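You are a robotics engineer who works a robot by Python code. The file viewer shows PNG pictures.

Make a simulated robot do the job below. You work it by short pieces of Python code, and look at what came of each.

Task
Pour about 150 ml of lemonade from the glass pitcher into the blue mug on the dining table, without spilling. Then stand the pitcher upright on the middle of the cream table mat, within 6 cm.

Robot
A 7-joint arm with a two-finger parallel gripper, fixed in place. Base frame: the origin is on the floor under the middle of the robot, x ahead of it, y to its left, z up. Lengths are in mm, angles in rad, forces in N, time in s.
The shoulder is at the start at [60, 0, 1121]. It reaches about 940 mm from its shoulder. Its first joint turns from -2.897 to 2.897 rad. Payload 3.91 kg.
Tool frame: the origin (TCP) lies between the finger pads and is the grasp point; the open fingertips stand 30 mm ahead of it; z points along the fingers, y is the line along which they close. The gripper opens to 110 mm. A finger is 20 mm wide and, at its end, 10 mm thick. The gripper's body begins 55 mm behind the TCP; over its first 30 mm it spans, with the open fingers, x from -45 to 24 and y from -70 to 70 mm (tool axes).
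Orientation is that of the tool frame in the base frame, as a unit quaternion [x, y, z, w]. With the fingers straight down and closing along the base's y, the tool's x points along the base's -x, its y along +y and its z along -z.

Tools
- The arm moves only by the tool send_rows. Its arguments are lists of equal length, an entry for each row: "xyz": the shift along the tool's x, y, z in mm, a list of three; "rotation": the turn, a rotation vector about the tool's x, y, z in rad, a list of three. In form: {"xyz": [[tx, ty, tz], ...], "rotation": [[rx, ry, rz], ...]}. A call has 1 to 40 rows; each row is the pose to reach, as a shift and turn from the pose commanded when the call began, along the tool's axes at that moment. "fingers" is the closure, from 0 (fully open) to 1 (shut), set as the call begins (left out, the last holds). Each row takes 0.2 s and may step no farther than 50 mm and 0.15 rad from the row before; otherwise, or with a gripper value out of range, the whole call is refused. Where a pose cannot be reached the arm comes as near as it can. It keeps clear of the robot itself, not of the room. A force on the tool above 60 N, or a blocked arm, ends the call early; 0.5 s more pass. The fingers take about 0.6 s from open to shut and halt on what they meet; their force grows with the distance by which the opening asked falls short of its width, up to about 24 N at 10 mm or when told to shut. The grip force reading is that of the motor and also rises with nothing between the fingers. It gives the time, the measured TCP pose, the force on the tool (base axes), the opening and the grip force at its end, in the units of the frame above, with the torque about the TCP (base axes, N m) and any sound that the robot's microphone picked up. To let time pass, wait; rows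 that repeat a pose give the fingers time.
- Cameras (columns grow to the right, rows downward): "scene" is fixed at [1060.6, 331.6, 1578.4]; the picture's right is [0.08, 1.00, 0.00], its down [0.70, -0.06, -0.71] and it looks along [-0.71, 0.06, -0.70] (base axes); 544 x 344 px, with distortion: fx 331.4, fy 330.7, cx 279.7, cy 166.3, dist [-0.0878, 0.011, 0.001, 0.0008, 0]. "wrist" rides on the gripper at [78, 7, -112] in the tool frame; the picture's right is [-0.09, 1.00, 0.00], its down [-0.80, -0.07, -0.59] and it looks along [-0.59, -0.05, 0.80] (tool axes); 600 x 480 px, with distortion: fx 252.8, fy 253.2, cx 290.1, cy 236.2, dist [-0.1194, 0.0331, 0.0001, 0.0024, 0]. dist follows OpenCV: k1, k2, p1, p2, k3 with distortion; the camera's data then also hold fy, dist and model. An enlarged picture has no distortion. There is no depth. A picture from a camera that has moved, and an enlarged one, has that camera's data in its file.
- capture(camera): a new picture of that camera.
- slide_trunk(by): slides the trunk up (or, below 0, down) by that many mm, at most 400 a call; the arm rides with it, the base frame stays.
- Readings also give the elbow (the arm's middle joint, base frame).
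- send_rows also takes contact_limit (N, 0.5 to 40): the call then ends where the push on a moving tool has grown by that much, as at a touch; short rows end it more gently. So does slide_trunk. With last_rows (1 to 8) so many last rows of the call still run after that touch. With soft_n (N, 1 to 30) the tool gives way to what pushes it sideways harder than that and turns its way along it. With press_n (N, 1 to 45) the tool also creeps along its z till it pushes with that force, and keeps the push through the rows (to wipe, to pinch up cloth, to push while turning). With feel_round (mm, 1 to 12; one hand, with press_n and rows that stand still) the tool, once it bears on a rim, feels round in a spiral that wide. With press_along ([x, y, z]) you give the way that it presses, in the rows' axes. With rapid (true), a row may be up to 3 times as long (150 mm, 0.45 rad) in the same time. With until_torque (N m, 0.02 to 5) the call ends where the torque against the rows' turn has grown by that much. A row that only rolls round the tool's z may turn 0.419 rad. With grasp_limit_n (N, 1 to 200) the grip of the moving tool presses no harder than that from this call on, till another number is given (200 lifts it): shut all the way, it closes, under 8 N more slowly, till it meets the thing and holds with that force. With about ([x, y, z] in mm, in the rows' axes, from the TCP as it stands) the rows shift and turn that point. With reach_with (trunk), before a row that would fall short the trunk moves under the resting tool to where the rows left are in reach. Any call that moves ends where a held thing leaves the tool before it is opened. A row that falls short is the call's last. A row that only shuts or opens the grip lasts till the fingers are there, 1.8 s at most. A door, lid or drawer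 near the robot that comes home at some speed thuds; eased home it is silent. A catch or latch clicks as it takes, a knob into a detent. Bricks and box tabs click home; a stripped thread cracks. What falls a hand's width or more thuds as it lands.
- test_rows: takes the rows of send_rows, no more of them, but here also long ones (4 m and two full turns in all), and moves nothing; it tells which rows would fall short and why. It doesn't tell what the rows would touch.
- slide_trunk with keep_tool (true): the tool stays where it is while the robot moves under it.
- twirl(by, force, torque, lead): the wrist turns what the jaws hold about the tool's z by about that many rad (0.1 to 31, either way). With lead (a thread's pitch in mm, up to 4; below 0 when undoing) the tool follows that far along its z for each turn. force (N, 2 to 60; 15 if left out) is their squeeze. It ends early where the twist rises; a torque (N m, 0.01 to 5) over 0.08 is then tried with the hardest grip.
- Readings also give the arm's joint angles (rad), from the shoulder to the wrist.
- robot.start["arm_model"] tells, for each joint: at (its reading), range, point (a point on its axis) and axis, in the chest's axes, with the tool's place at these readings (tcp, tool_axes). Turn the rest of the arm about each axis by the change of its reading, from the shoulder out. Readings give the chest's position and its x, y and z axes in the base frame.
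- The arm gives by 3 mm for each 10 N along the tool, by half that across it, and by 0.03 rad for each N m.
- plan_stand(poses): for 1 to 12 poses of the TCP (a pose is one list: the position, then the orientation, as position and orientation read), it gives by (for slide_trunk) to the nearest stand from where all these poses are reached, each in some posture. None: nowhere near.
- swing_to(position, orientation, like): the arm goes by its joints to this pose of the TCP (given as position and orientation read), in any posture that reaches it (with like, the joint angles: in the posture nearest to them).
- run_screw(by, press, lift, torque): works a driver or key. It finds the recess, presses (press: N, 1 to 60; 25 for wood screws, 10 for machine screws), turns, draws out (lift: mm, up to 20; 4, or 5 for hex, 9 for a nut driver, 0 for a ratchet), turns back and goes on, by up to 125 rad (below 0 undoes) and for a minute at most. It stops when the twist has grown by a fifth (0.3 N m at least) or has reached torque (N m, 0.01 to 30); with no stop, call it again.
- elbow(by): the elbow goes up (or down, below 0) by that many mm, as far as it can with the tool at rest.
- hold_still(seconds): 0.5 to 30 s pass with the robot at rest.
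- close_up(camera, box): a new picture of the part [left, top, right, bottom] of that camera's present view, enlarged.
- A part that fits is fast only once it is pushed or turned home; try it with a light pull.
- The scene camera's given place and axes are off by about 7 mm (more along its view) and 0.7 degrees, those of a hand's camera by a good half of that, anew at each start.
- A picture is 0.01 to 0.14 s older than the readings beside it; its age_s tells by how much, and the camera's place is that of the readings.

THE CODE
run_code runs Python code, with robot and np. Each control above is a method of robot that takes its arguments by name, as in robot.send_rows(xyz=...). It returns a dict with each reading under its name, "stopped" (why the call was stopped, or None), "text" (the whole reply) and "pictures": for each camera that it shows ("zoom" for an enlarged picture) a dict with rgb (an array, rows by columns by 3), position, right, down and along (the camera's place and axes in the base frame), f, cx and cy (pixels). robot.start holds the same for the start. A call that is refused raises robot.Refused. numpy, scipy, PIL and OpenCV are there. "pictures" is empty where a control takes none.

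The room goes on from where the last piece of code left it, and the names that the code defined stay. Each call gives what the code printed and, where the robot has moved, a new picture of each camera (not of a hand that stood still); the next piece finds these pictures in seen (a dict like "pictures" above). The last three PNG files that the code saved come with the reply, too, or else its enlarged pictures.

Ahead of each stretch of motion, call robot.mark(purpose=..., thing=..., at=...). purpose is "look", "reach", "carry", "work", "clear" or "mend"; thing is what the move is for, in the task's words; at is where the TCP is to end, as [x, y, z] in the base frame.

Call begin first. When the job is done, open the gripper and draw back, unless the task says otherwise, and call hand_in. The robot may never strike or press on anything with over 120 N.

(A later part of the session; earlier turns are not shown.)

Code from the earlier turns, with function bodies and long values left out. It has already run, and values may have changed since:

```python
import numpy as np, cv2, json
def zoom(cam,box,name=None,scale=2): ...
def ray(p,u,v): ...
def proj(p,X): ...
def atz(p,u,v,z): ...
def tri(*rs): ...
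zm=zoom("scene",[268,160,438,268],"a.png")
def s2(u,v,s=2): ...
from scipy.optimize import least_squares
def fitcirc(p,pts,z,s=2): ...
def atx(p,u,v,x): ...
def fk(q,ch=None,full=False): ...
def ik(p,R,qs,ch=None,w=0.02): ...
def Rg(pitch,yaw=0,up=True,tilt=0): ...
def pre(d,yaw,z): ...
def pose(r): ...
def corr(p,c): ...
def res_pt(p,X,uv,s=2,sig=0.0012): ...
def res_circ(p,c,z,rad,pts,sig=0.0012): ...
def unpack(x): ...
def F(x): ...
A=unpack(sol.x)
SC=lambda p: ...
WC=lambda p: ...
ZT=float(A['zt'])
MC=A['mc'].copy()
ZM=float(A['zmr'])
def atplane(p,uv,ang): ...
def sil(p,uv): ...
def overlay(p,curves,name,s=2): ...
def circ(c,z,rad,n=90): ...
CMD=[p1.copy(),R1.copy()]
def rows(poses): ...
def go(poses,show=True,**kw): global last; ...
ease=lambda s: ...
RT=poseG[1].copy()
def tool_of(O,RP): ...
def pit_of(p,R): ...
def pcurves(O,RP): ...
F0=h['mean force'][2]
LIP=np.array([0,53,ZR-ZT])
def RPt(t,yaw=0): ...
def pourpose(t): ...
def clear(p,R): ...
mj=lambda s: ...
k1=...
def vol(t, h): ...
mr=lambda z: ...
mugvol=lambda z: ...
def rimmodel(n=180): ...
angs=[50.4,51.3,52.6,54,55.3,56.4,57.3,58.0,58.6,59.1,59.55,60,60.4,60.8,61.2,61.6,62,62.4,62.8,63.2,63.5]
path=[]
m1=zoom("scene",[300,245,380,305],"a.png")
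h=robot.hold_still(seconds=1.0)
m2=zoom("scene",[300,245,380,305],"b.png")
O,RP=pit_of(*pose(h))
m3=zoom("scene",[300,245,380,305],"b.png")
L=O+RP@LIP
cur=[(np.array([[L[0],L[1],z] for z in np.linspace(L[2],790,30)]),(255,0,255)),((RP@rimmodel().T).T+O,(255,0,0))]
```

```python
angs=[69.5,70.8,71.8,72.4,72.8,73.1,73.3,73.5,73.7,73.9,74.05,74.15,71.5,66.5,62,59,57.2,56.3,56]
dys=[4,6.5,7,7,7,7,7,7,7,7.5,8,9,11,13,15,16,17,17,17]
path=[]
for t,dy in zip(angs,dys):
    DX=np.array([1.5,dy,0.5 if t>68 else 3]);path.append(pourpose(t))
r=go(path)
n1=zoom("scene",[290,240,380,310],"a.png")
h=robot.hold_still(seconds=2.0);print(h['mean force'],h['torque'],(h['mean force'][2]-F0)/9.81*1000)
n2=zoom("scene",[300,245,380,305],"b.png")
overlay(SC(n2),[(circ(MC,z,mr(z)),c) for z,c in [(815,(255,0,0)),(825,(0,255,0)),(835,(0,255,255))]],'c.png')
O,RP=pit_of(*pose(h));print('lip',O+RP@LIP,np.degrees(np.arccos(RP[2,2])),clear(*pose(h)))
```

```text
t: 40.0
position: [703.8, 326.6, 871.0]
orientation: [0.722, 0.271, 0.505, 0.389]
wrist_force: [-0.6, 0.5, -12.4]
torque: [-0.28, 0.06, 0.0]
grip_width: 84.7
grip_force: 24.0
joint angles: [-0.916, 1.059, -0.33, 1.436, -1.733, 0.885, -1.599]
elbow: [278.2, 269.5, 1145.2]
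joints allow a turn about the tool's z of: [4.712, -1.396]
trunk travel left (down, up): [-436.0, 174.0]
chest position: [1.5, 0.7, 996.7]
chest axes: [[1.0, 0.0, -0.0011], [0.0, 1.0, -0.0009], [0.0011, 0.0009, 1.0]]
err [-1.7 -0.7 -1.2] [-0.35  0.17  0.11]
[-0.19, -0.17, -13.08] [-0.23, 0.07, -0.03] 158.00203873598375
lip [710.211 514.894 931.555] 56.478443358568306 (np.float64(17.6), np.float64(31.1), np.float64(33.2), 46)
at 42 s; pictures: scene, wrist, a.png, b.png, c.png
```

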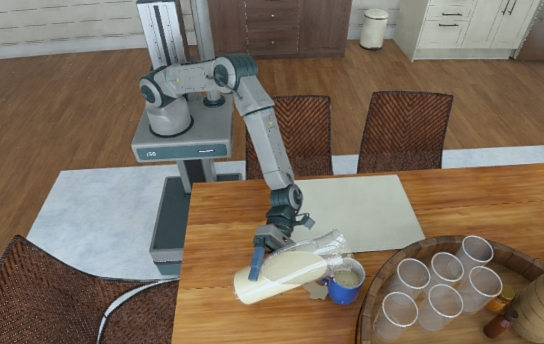

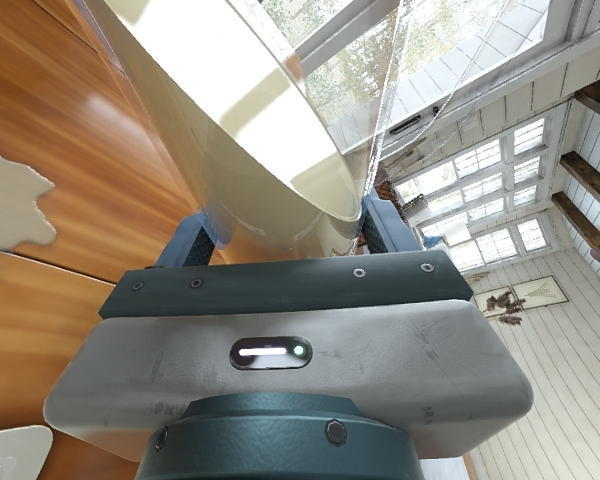

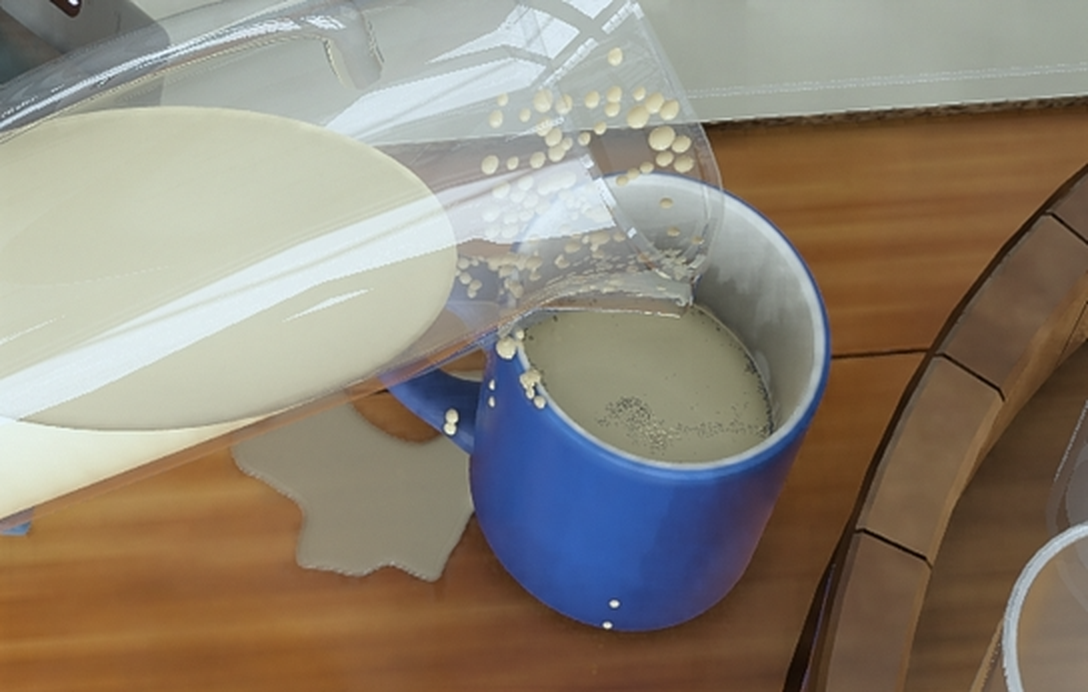

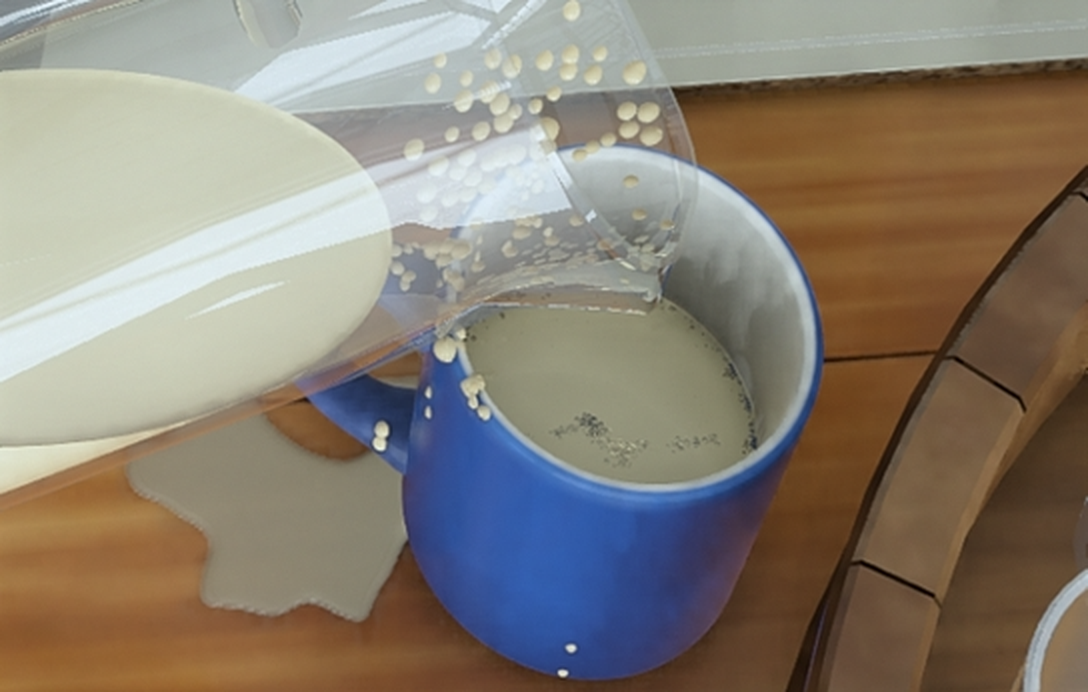

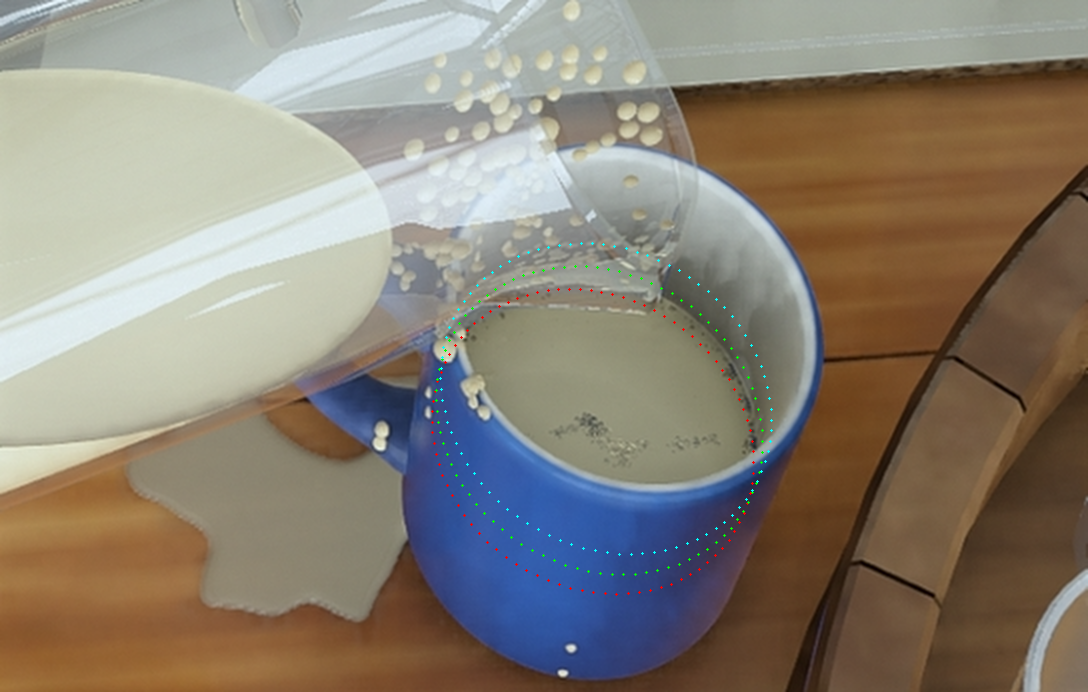

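```python
n3=zoom("scene",[318,252,372,306],"a.png")
n4=zoom("scene",[225,215,365,310],"b.png")
n5=zoom("wrist",[0,120,150,280],"c.png")
print(robot.capture(camera="scene").get('t'))
```

```text
None
at 42 s; pictures: a.png, b.png, c.png
```

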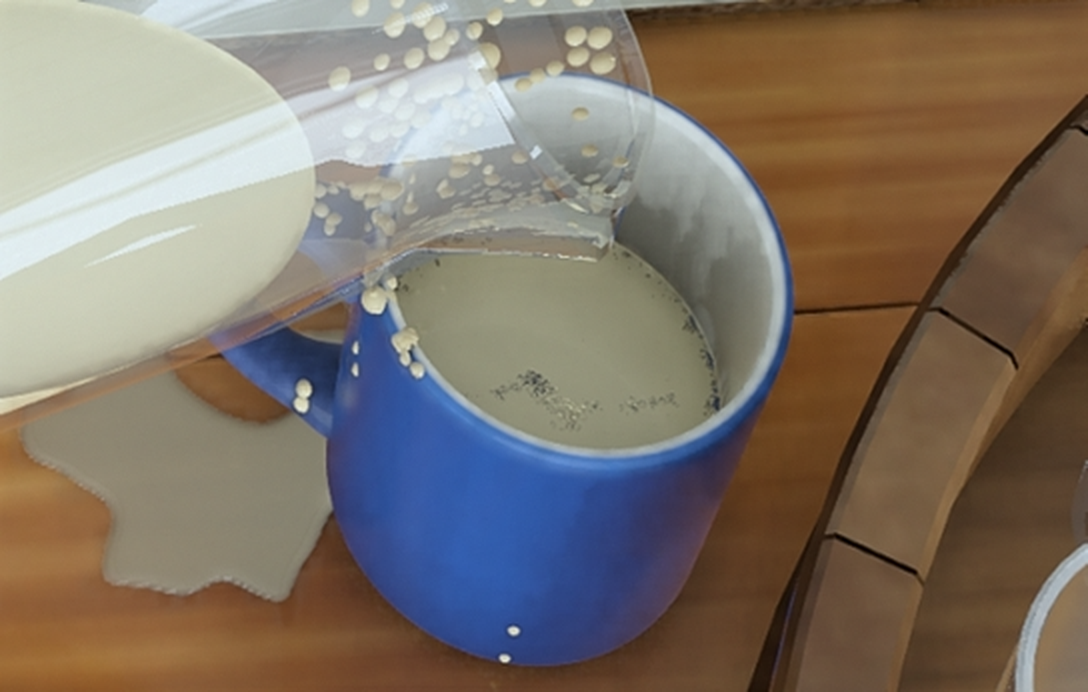

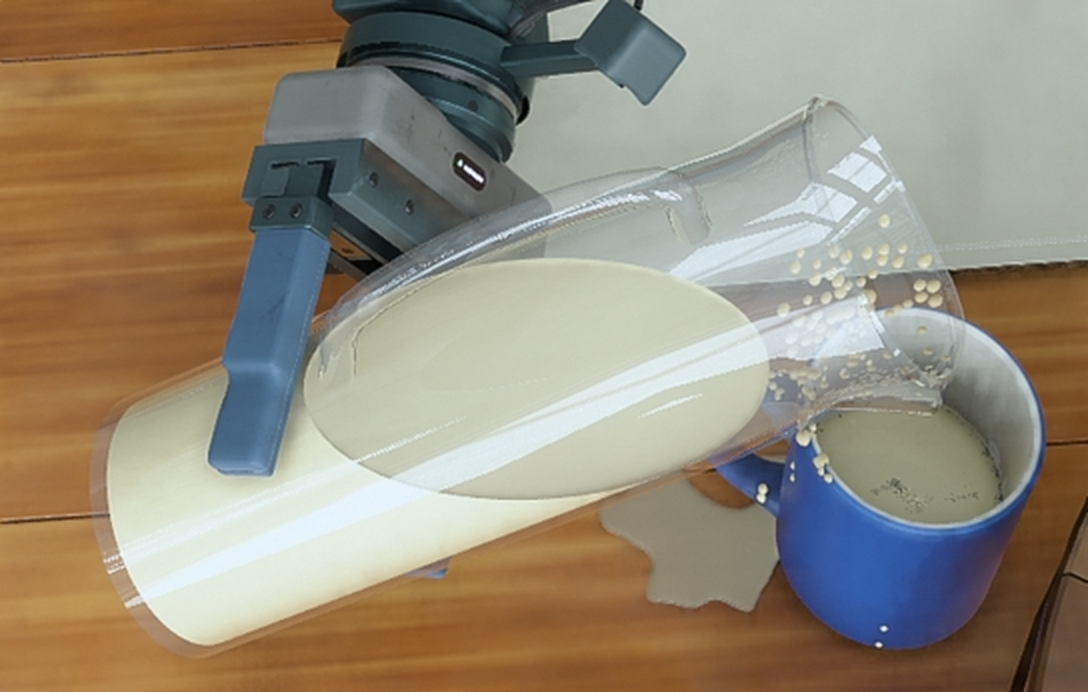

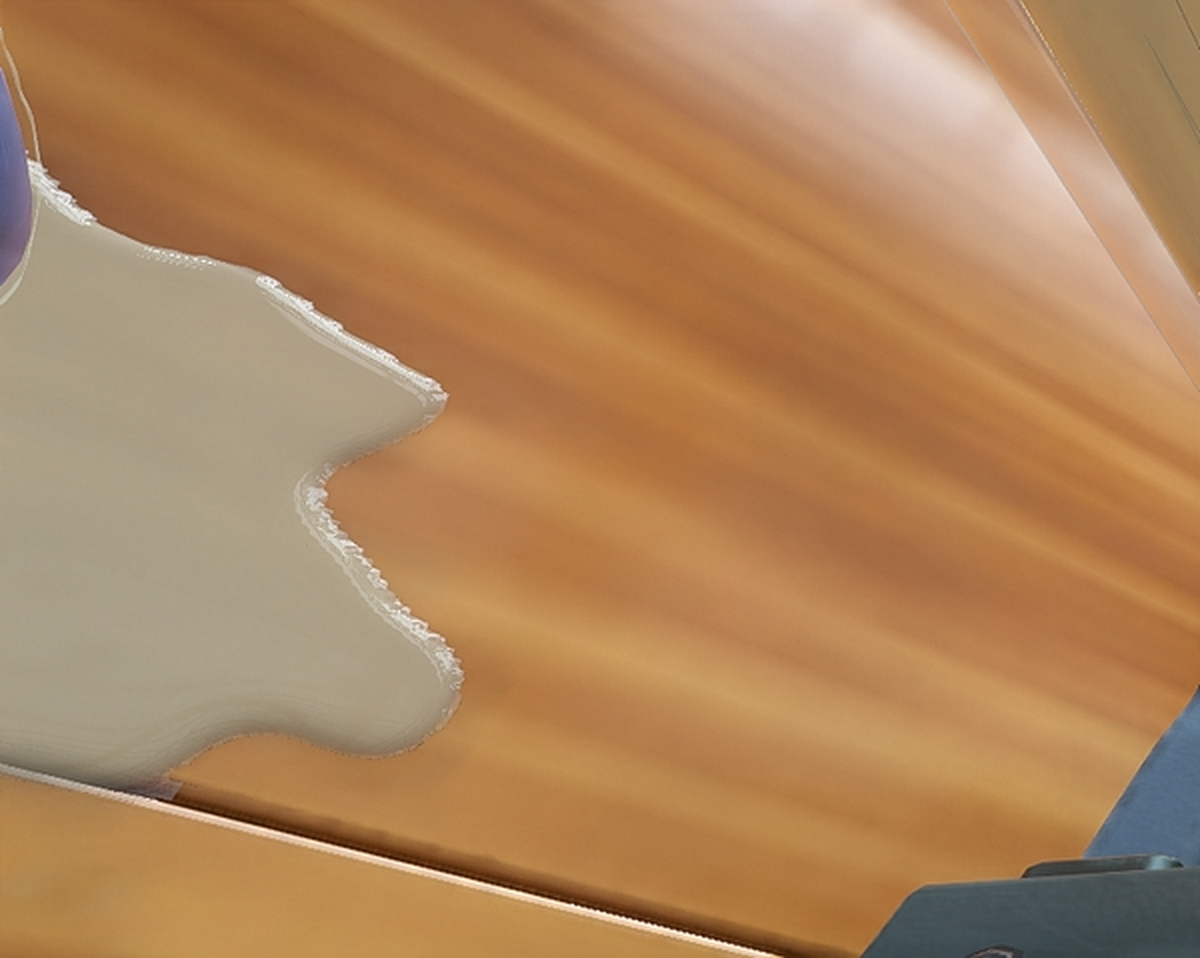

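```python
e50=[(327,365),(345,310),(400,275),(490,256),(570,265),(630,297),(657,350),(640,402),(570,447),(490,458),(410,447),(350,412)]
b50=[(105,445),(95,475),(95,520),(112,572),(145,607),(180,620)]
e56=[(305,395),(325,335),(380,295),(460,266),(550,258),(650,268),(730,300),(768,365),(745,430),(670,480),(540,498),(430,490),(350,457)]
b56=[(125,412),(110,450),(108,500),(122,565),(155,620),(195,644)]
def fitvol(p,e,b,O,RP):
    ph=np.linspace(0,2*np.pi,1440)
    def dist(X,pts):
        U=(proj(p,X)+0.5)*2-0.5;c=U.mean(0);out=[]
        for q in np.array(pts,float):
            i=np.argmin(np.linalg.norm(U-q,axis=1));t=U[(i+1)%1439]-U[(i-1)%1439];n=np.array([t[1],-t[0]]);n/=np.linalg.norm(n);out.append((q-U[i])@n)
        return out
    def f(a):
        x,y=a[3]*np.cos(ph),a[3]*np.sin(ph);n=RP[2]
        E=np.stack([x,y,a[0]-(n[0]*x+n[1]*y)/n[2]],1);B=np.stack([x,y,0*x+7],1);O2=O+[a[1],a[2],0]
        return dist(E@RP.T+O2,e)+dist(B@RP.T+O2,b)
    s=least_squares(f,[160,0,0,39.9],diff_step=None);return s.x,np.abs(s.fun).max()
a50=fitvol(SC(k1),e50,b50,np.array([711.067,258.718,826.616]),RPt(49.87));a56=fitvol(SC(n4),e56,b56,O,RP)
print(a50,a56,'out ml',(a50[0][0]-a56[0][0])*np.pi*39.9**2/1000,(175.7-a56[0][0])*5.0)
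ml=[(618,243),(650,264),(680,295),(703,332),(716,370),(720,405)]
s=least_squares(lambda a:res_circ(SC(n3),MC,a[0],a[1],ml),[822,35]);print(s.x,mugvol(s.x[0]))
s=least_squares(lambda a:res_circ(SC(n3),MC,a[0],mr(a[0]),ml),[822]);print(s.x,mugvol(s.x[0]))
pud=np.array([atz(SC(n3),*s2(*q),ZT)[:2] for q in [(20,430),(30,458),(105,500),(105,580),(180,594),(225,580),(282,600),(335,505),(330,425),(300,412),(260,423),(210,405),(175,375),(150,355),(90,360),(70,395)]])
print('puddle mm2',cv2.contourArea(pud.astype(np.float32)),pud.min(0),pud.max(0))
ZMAT=ZT+A['dm']
mc=[atz(SC(zm),*s2(*q),ZMAT) for q in [(70,135),(812,92),(118,611),(998,498),(850,561)]];print(np.round(mc))
```

```text
(array([175.651,  -3.184,  -2.7  ,  39.783]), np.float64(4.660923107376131)) (array([145.795,  -1.809,  -1.311,  40.264]), np.float64(5.511956620832623)) out ml 149.32591058263995 149.52565731156525
[823.843  33.975] 145.98812058148715
[821.942] 138.7507285960524
puddle mm2 2086.5619434472173 [677.436 413.71 ] [730.324 477.306]
[[330. 380. 782.]
 [329. 779. 782.]
 [609. 380. 782.]
 [583. 778. 782.]
 [609. 701. 782.]]
at 42 s; pictures: none, as the robot has not moved
```

```python
OM=np.array([469.5,579.5,ZMAT]);pP,RPl=tool_of(OM,RPt(0,10))
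pS=CMD[0].copy();pE=pP+[0,0,9]
c1=np.array([640,335,915.]);c2=np.array([pE[0],pE[1]-15,925.])
path=[]
for s in np.linspace(0,1,31)[1:]:
    e=ease(s);p=(1-e)**3*pS+3*(1-e)**2*e*c1+3*(1-e)*e*e*c2+e**3*pE
    path.append((p,RPt(56*(1-ease(s/0.48)),10*ease((s-0.3)/0.6))@RT))
for q in path[::2]: print(q[0].round(),[float(x) for x in clear(*q)])
P=np.array([pS]+[q[0] for q in path]);print('max step',np.linalg.norm(np.diff(P,axis=0),axis=1).max(),'acc',np.linalg.norm(np.diff(P,2,axis=0),axis=1).max()/0.04)
cl=np.min([clear(*q) for q in path],0);print(cl)
t=robot.test_rows(**rows(path));print(t['text'])
if 'every row' in t['text'] and cl[0]>12 and cl[1]>25 and cl[3]>35:
    robot.mark(purpose="carry",thing="glass pitcher",at=pP.round().tolist())
    r=go(path)
    O,RP=pit_of(*pose(r));print(O,RP[2])
    u1=zoom("scene",[268,110,438,265],"a.png");overlay(SC(u1),pcurves(O,RP),'a.png')
    u2=zoom("wrist",[140,60,450,308],"b.png")
```

```text
[705. 327. 873.] [18.5, 34.1, 35.5, 44.0]
[700. 328. 876.] [18.6, 44.6, 42.0, 47.0]
[689. 332. 881.] [20.6, 57.1, 52.4, 54.0]
[673. 342. 888.] [26.3, 60.1, 66.1, 51.0]
[650. 359. 895.] [35.5, 52.9, 82.0, 38.0]
[623. 383. 901.] [46.1, 42.8, 96.8, 46.0]
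[592. 415. 905.] [54.6, 51.2, 104.7, 64.0]
[560. 450. 907.] [57.3, 72.6, 106.9, 89.0]
[530. 485. 906.] [55.9, 92.1, 105.4, 121.0]
[504. 517. 901.] [51.4, 115.9, 100.9, 139.0]
[485. 543. 894.] [44.3, 137.5, 93.8, 150.0]
[473. 561. 885.] [35.6, 153.1, 85.1, 159.0]
[466. 571. 876.] [26.7, 162.1, 76.3, 164.0]
[464. 576. 869.] [19.3, 165.7, 68.8, 167.0]
[463. 578. 865.] [14.9, 166.5, 64.5, 167.0]
max step 23.8932278361368 acc 65.5536044785357
[14.3 34.1 35.5 37. ]
every row is in reach
t: 48.4
position: [462.7, 577.9, 863.5]
orientation: [0.817, 0.071, 0.571, -0.049]
wrist_force: [0.2, 0.3, -13.3]
torque: [0.01, 0.09, 0.0]
grip_width: 84.7
grip_force: 23.9
joint angles: [-1.218, 0.965, -0.03, 1.489, -1.747, 0.944, -0.723]
elbow: [177.1, 311.3, 1176.1]
joints allow a turn about the tool's z of: [3.84, -2.269]
trunk travel left (down, up): [-436.0, 174.0]
chest position: [1.2, 1.0, 996.7]
chest axes: [[1.0, 0.0, -0.0007], [0.0, 1.0, -0.0013], [0.0007, 0.0013, 1.0]]
err [-0.5  0.1 -0.5] [0.16 0.02 0.18]
[468.975 579.841 790.549] [0.    0.003 1.   ]
at 48 s; pictures: scene, wrist, a.png, b.png
```

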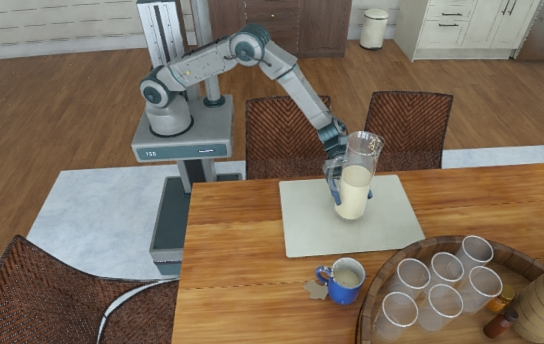

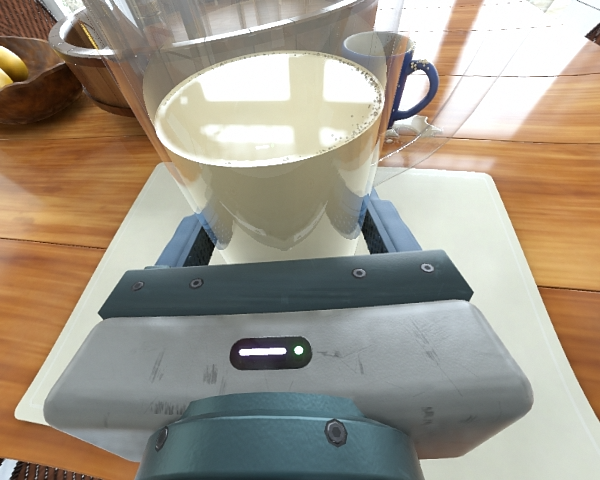

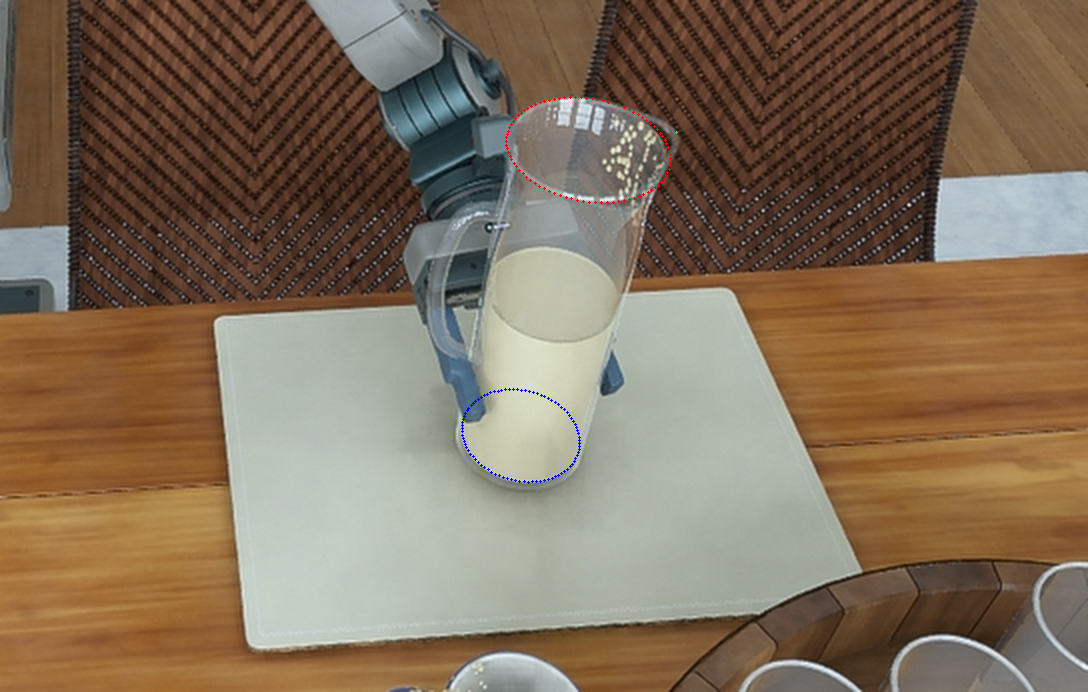

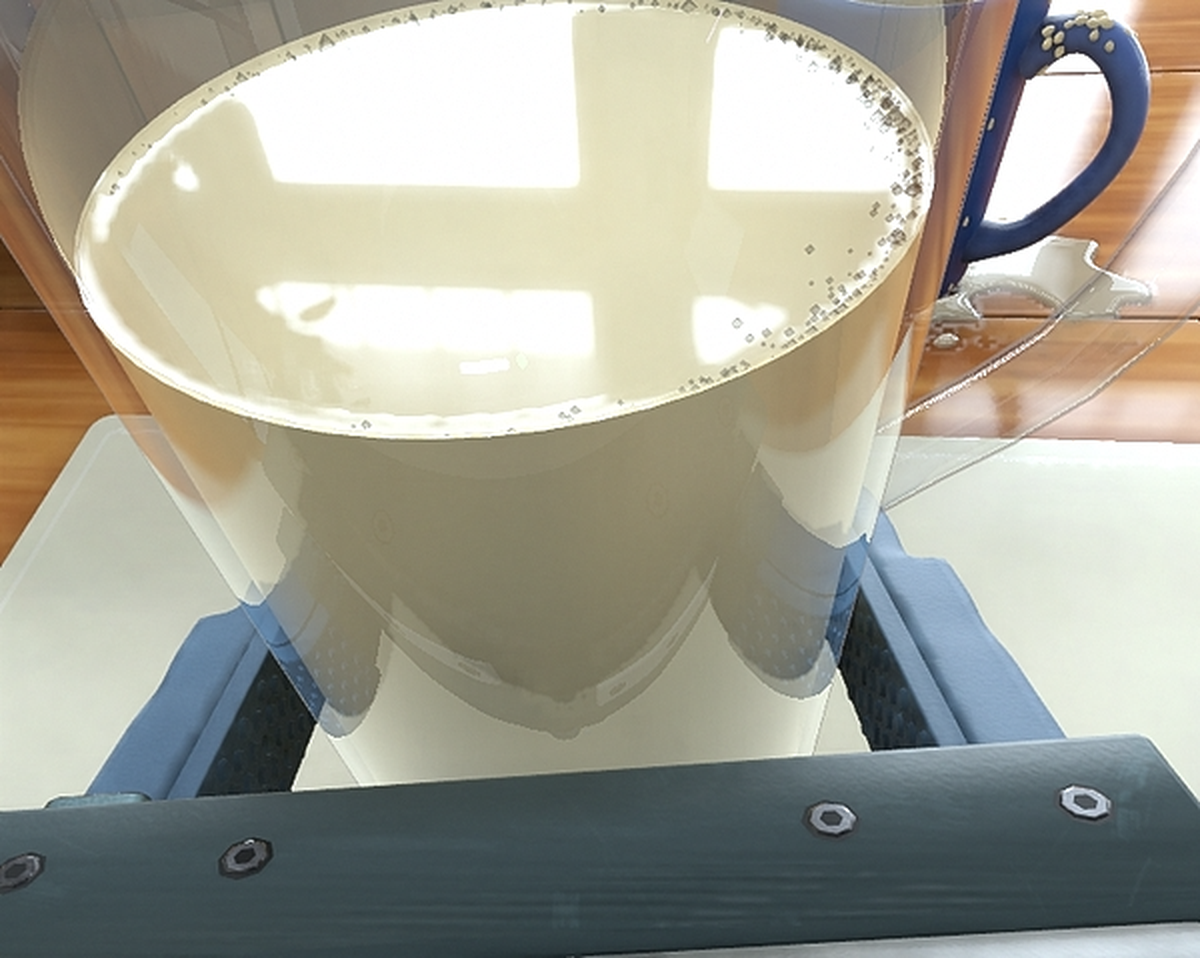

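```python
robot.mark(purpose="carry",thing="glass pitcher",at=pP.round().tolist())
pS,RS=CMD[0].copy(),CMD[1].copy()
r=go([(pS-[0,0,d],RS) for d in (2,4.5,6.5,8,9,10,11,12,13,14)],contact_limit=9)
O,RP=pit_of(*pose(r));print(O,RP[2])
```

```text
t: 50.6
position: [462.6, 577.9, 857.5]
orientation: [0.816, 0.07, 0.572, -0.047]
wrist_force: [-1.1, 1.7, -8.7]
torque: [0.01, 0.07, -0.01]
grip_width: 84.7
grip_force: 23.9
joint angles: [-1.22, 0.979, -0.033, 1.485, -1.754, 0.946, -0.709]
elbow: [174.8, 314.9, 1170.2]
joints allow a turn about the tool's z of: [3.84, -2.269]
trunk travel left (down, up): [-437.0, 173.0]
chest position: [-0.1, 1.8, 996.3]
chest axes: [[1.0, 0.0002, -0.0004], [-0.0002, 1.0, -0.0011], [0.0004, 0.0011, 1.0]]
stopped in row 8: the force on the tool changed by as much as was asked; the commanded pose now lies on the row's line, as far along as the tool got
err [0. 0. 0.] [0. 0. 0.]
[469.098 579.679 784.564] [0.003 0.    1.   ]
at 51 s; pictures: scene, wrist
```

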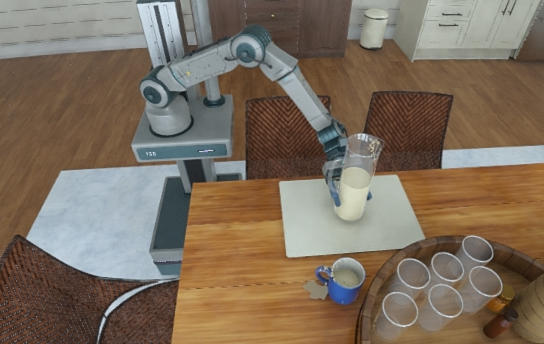

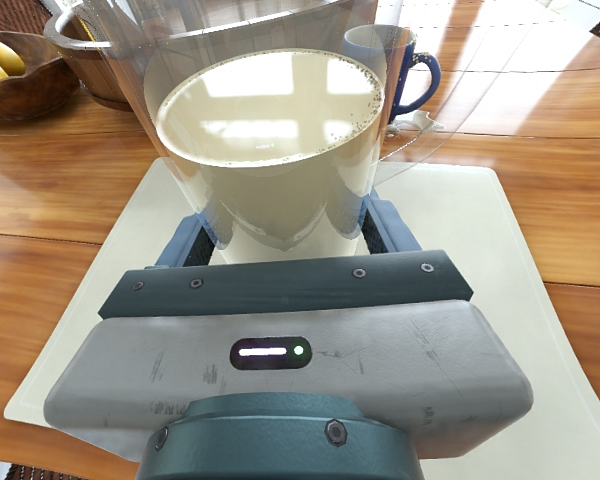

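```python
pS,RS=CMD[0].copy(),CMD[1].copy()
r=go([(pS-[0,0,d],RS) for d in (0.8,1.5)])
if r['wrist_force'][2]>-9:
    pB=CMD[0]-115*CMD[1][:,2]+[0,0,15]
    robot.mark(purpose="clear",thing="glass pitcher",at=pB.round().tolist())
    r=go([(CMD[0].copy(),CMD[1].copy())],fingers=0.0)
    u3=zoom("scene",[305,125,400,230],"a.png")
```

```text
t: 51.1
position: [462.9, 577.7, 857.4]
orientation: [0.816, 0.07, 0.572, -0.047]
wrist_force: [-1.5, 1.1, -6.0]
torque: [0.01, 0.2, -0.02]
grip_width: 84.7
grip_force: 24.1
joint angles: [-1.22, 0.981, -0.033, 1.485, -1.754, 0.946, -0.709]
elbow: [174.8, 314.9, 1170.2]
joints allow a turn about the tool's z of: [3.84, -2.269]
trunk travel left (down, up): [-437.0, 173.0]
chest position: [-0.3, 1.6, 996.4]
chest axes: [[1.0, 0.0001, -0.0003], [-0.0001, 1.0, -0.0009], [0.0003, 0.0009, 1.0]]
err [ 0.3 -0.2  1.4] [0. 0. 0.]
t: 53.2
position: [463.1, 577.7, 854.7]
orientation: [0.816, 0.07, 0.572, -0.046]
wrist_force: [0.6, 0.0, 0.7]
mean force: [0.04, 0.14, -1.93]
torque: [0.01, 0.0, -0.01]
grip_width: 109.6
grip_force: 0.1
joint angles: [-1.22, 0.984, -0.033, 1.484, -1.754, 0.946, -0.707]
elbow: [176.3, 317.5, 1173.3]
joints allow a turn about the tool's z of: [3.84, -2.269]
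trunk travel left (down, up): [-437.0, 173.0]
chest position: [0.0, 0.2, 996.9]
chest axes: [[1.0, 0.0, -0.0001], [0.0, 1.0, -0.0004], [0.0001, 0.0004, 1.0]]
err [ 0.5 -0.2 -1.3] [-0.09 -0.01 -0.07]
at 53 s; pictures: scene, wrist, a.png
```

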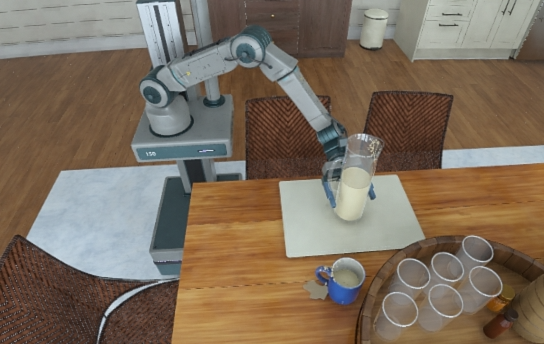

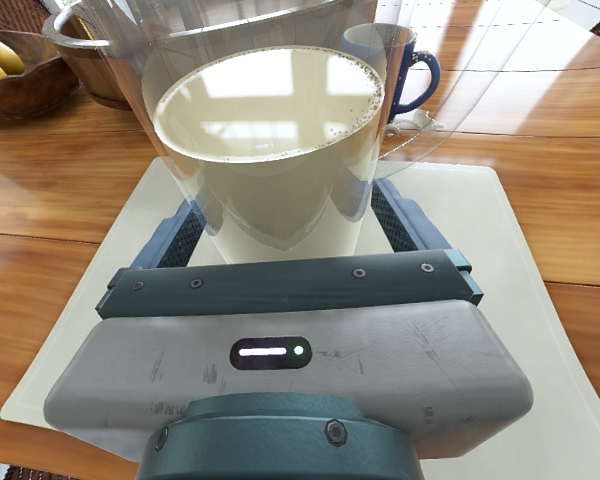

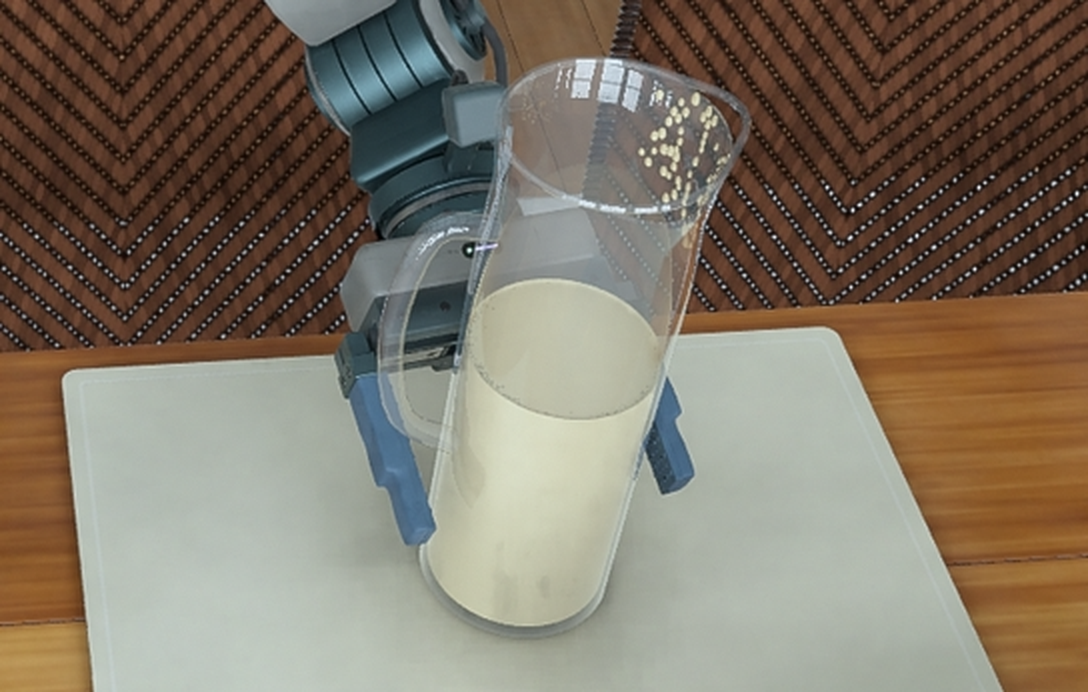

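```python
pS,RS=CMD[0].copy(),CMD[1].copy()
path=[(pS-140*ease(s)*RS[:,2]+np.array([0,0,25*ease((ease(s)-0.5)/0.5)]),RS) for s in np.linspace(0,1,11)[1:]]
robot.mark(purpose="clear",thing="glass pitcher",at=path[-1][0].round().tolist())
r=go(path)
v1=zoom("scene",[268,120,438,265],"a.png")
v2=zoom("scene",[297,252,375,310],"b.png")
overlay(SC(v1),pcurves(OM,RPt(0,10)),'a.png')
overlay(SC(v2),[(circ(MC,ZM,A['rm']),(255,0,0)),(circ(MC,824.8,mr(824.8)),(0,255,0))],'c.png')
```

```text
t: 55.7
position: [333.2, 557.2, 927.2]
orientation: [0.816, 0.07, 0.572, -0.047]
wrist_force: [0.0, 0.3, -0.3]
torque: [-0.01, 0.03, -0.02]
grip_width: 109.6
grip_force: 0.1
joint angles: [-1.384, 0.745, 0.038, 1.731, -1.616, 1.117, -0.719]
elbow: [109.0, 282.9, 1242.5]
joints allow a turn about the tool's z of: [3.665, -2.269]
trunk travel left (down, up): [-437.0, 173.0]
chest position: [0.0, 0.2, 996.9]
chest axes: [[1.0, 0.0, -0.0001], [0.0, 1.0, -0.0003], [0.0001, 0.0003, 1.0]]
err [ 0.4  1.2 -1.6] [0. 0. 0.]
at 56 s; pictures: scene, wrist, b.png, a.png, c.png
```

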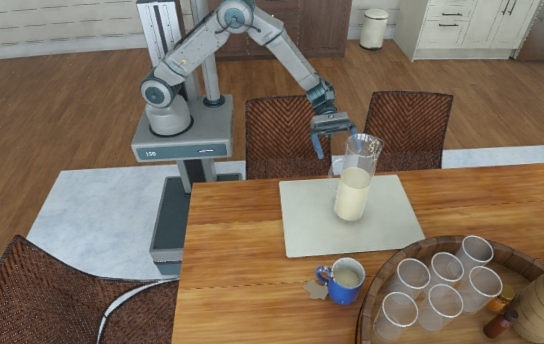

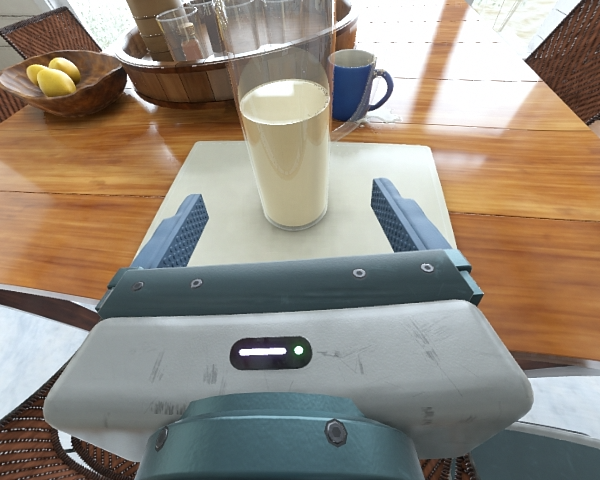

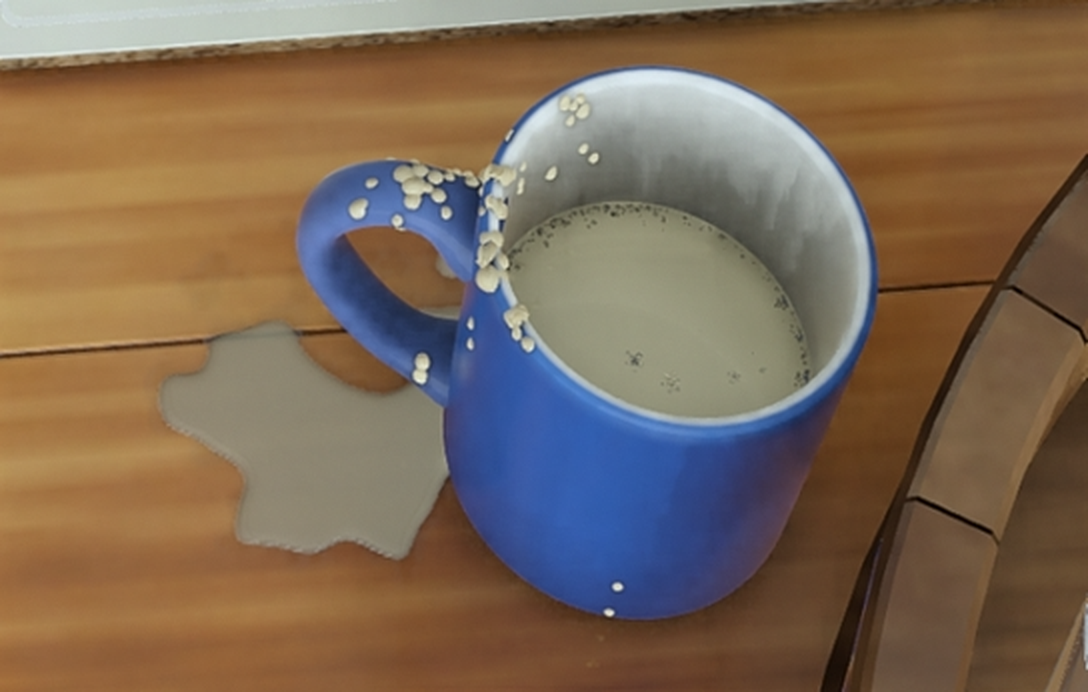

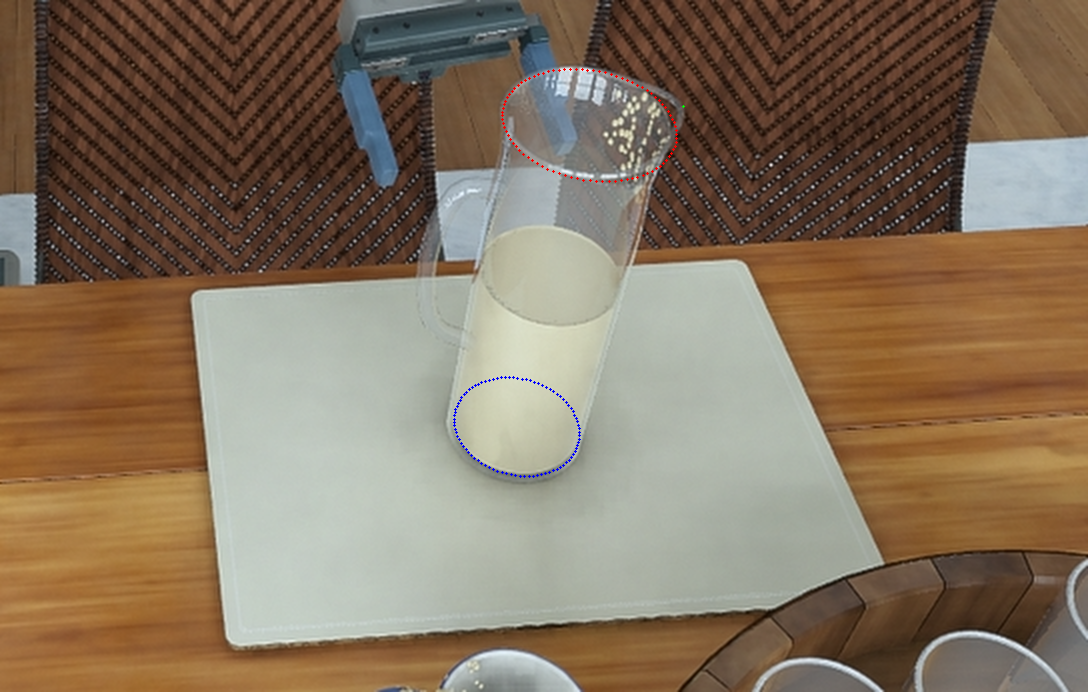

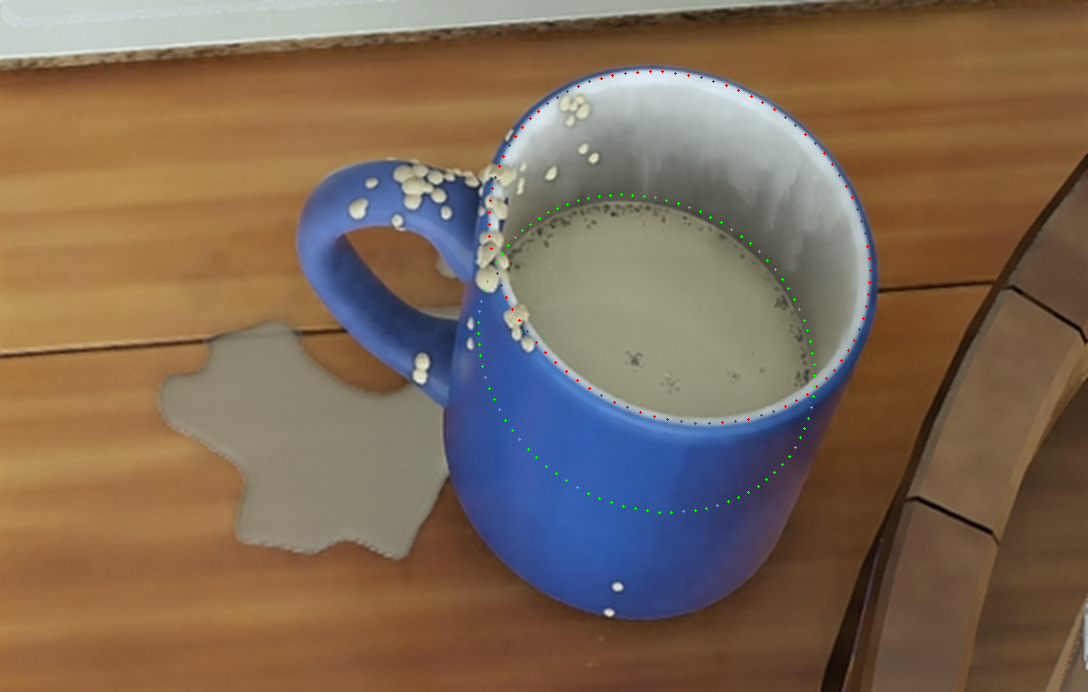

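Request:
hand_in()

```text
Handed in.
```

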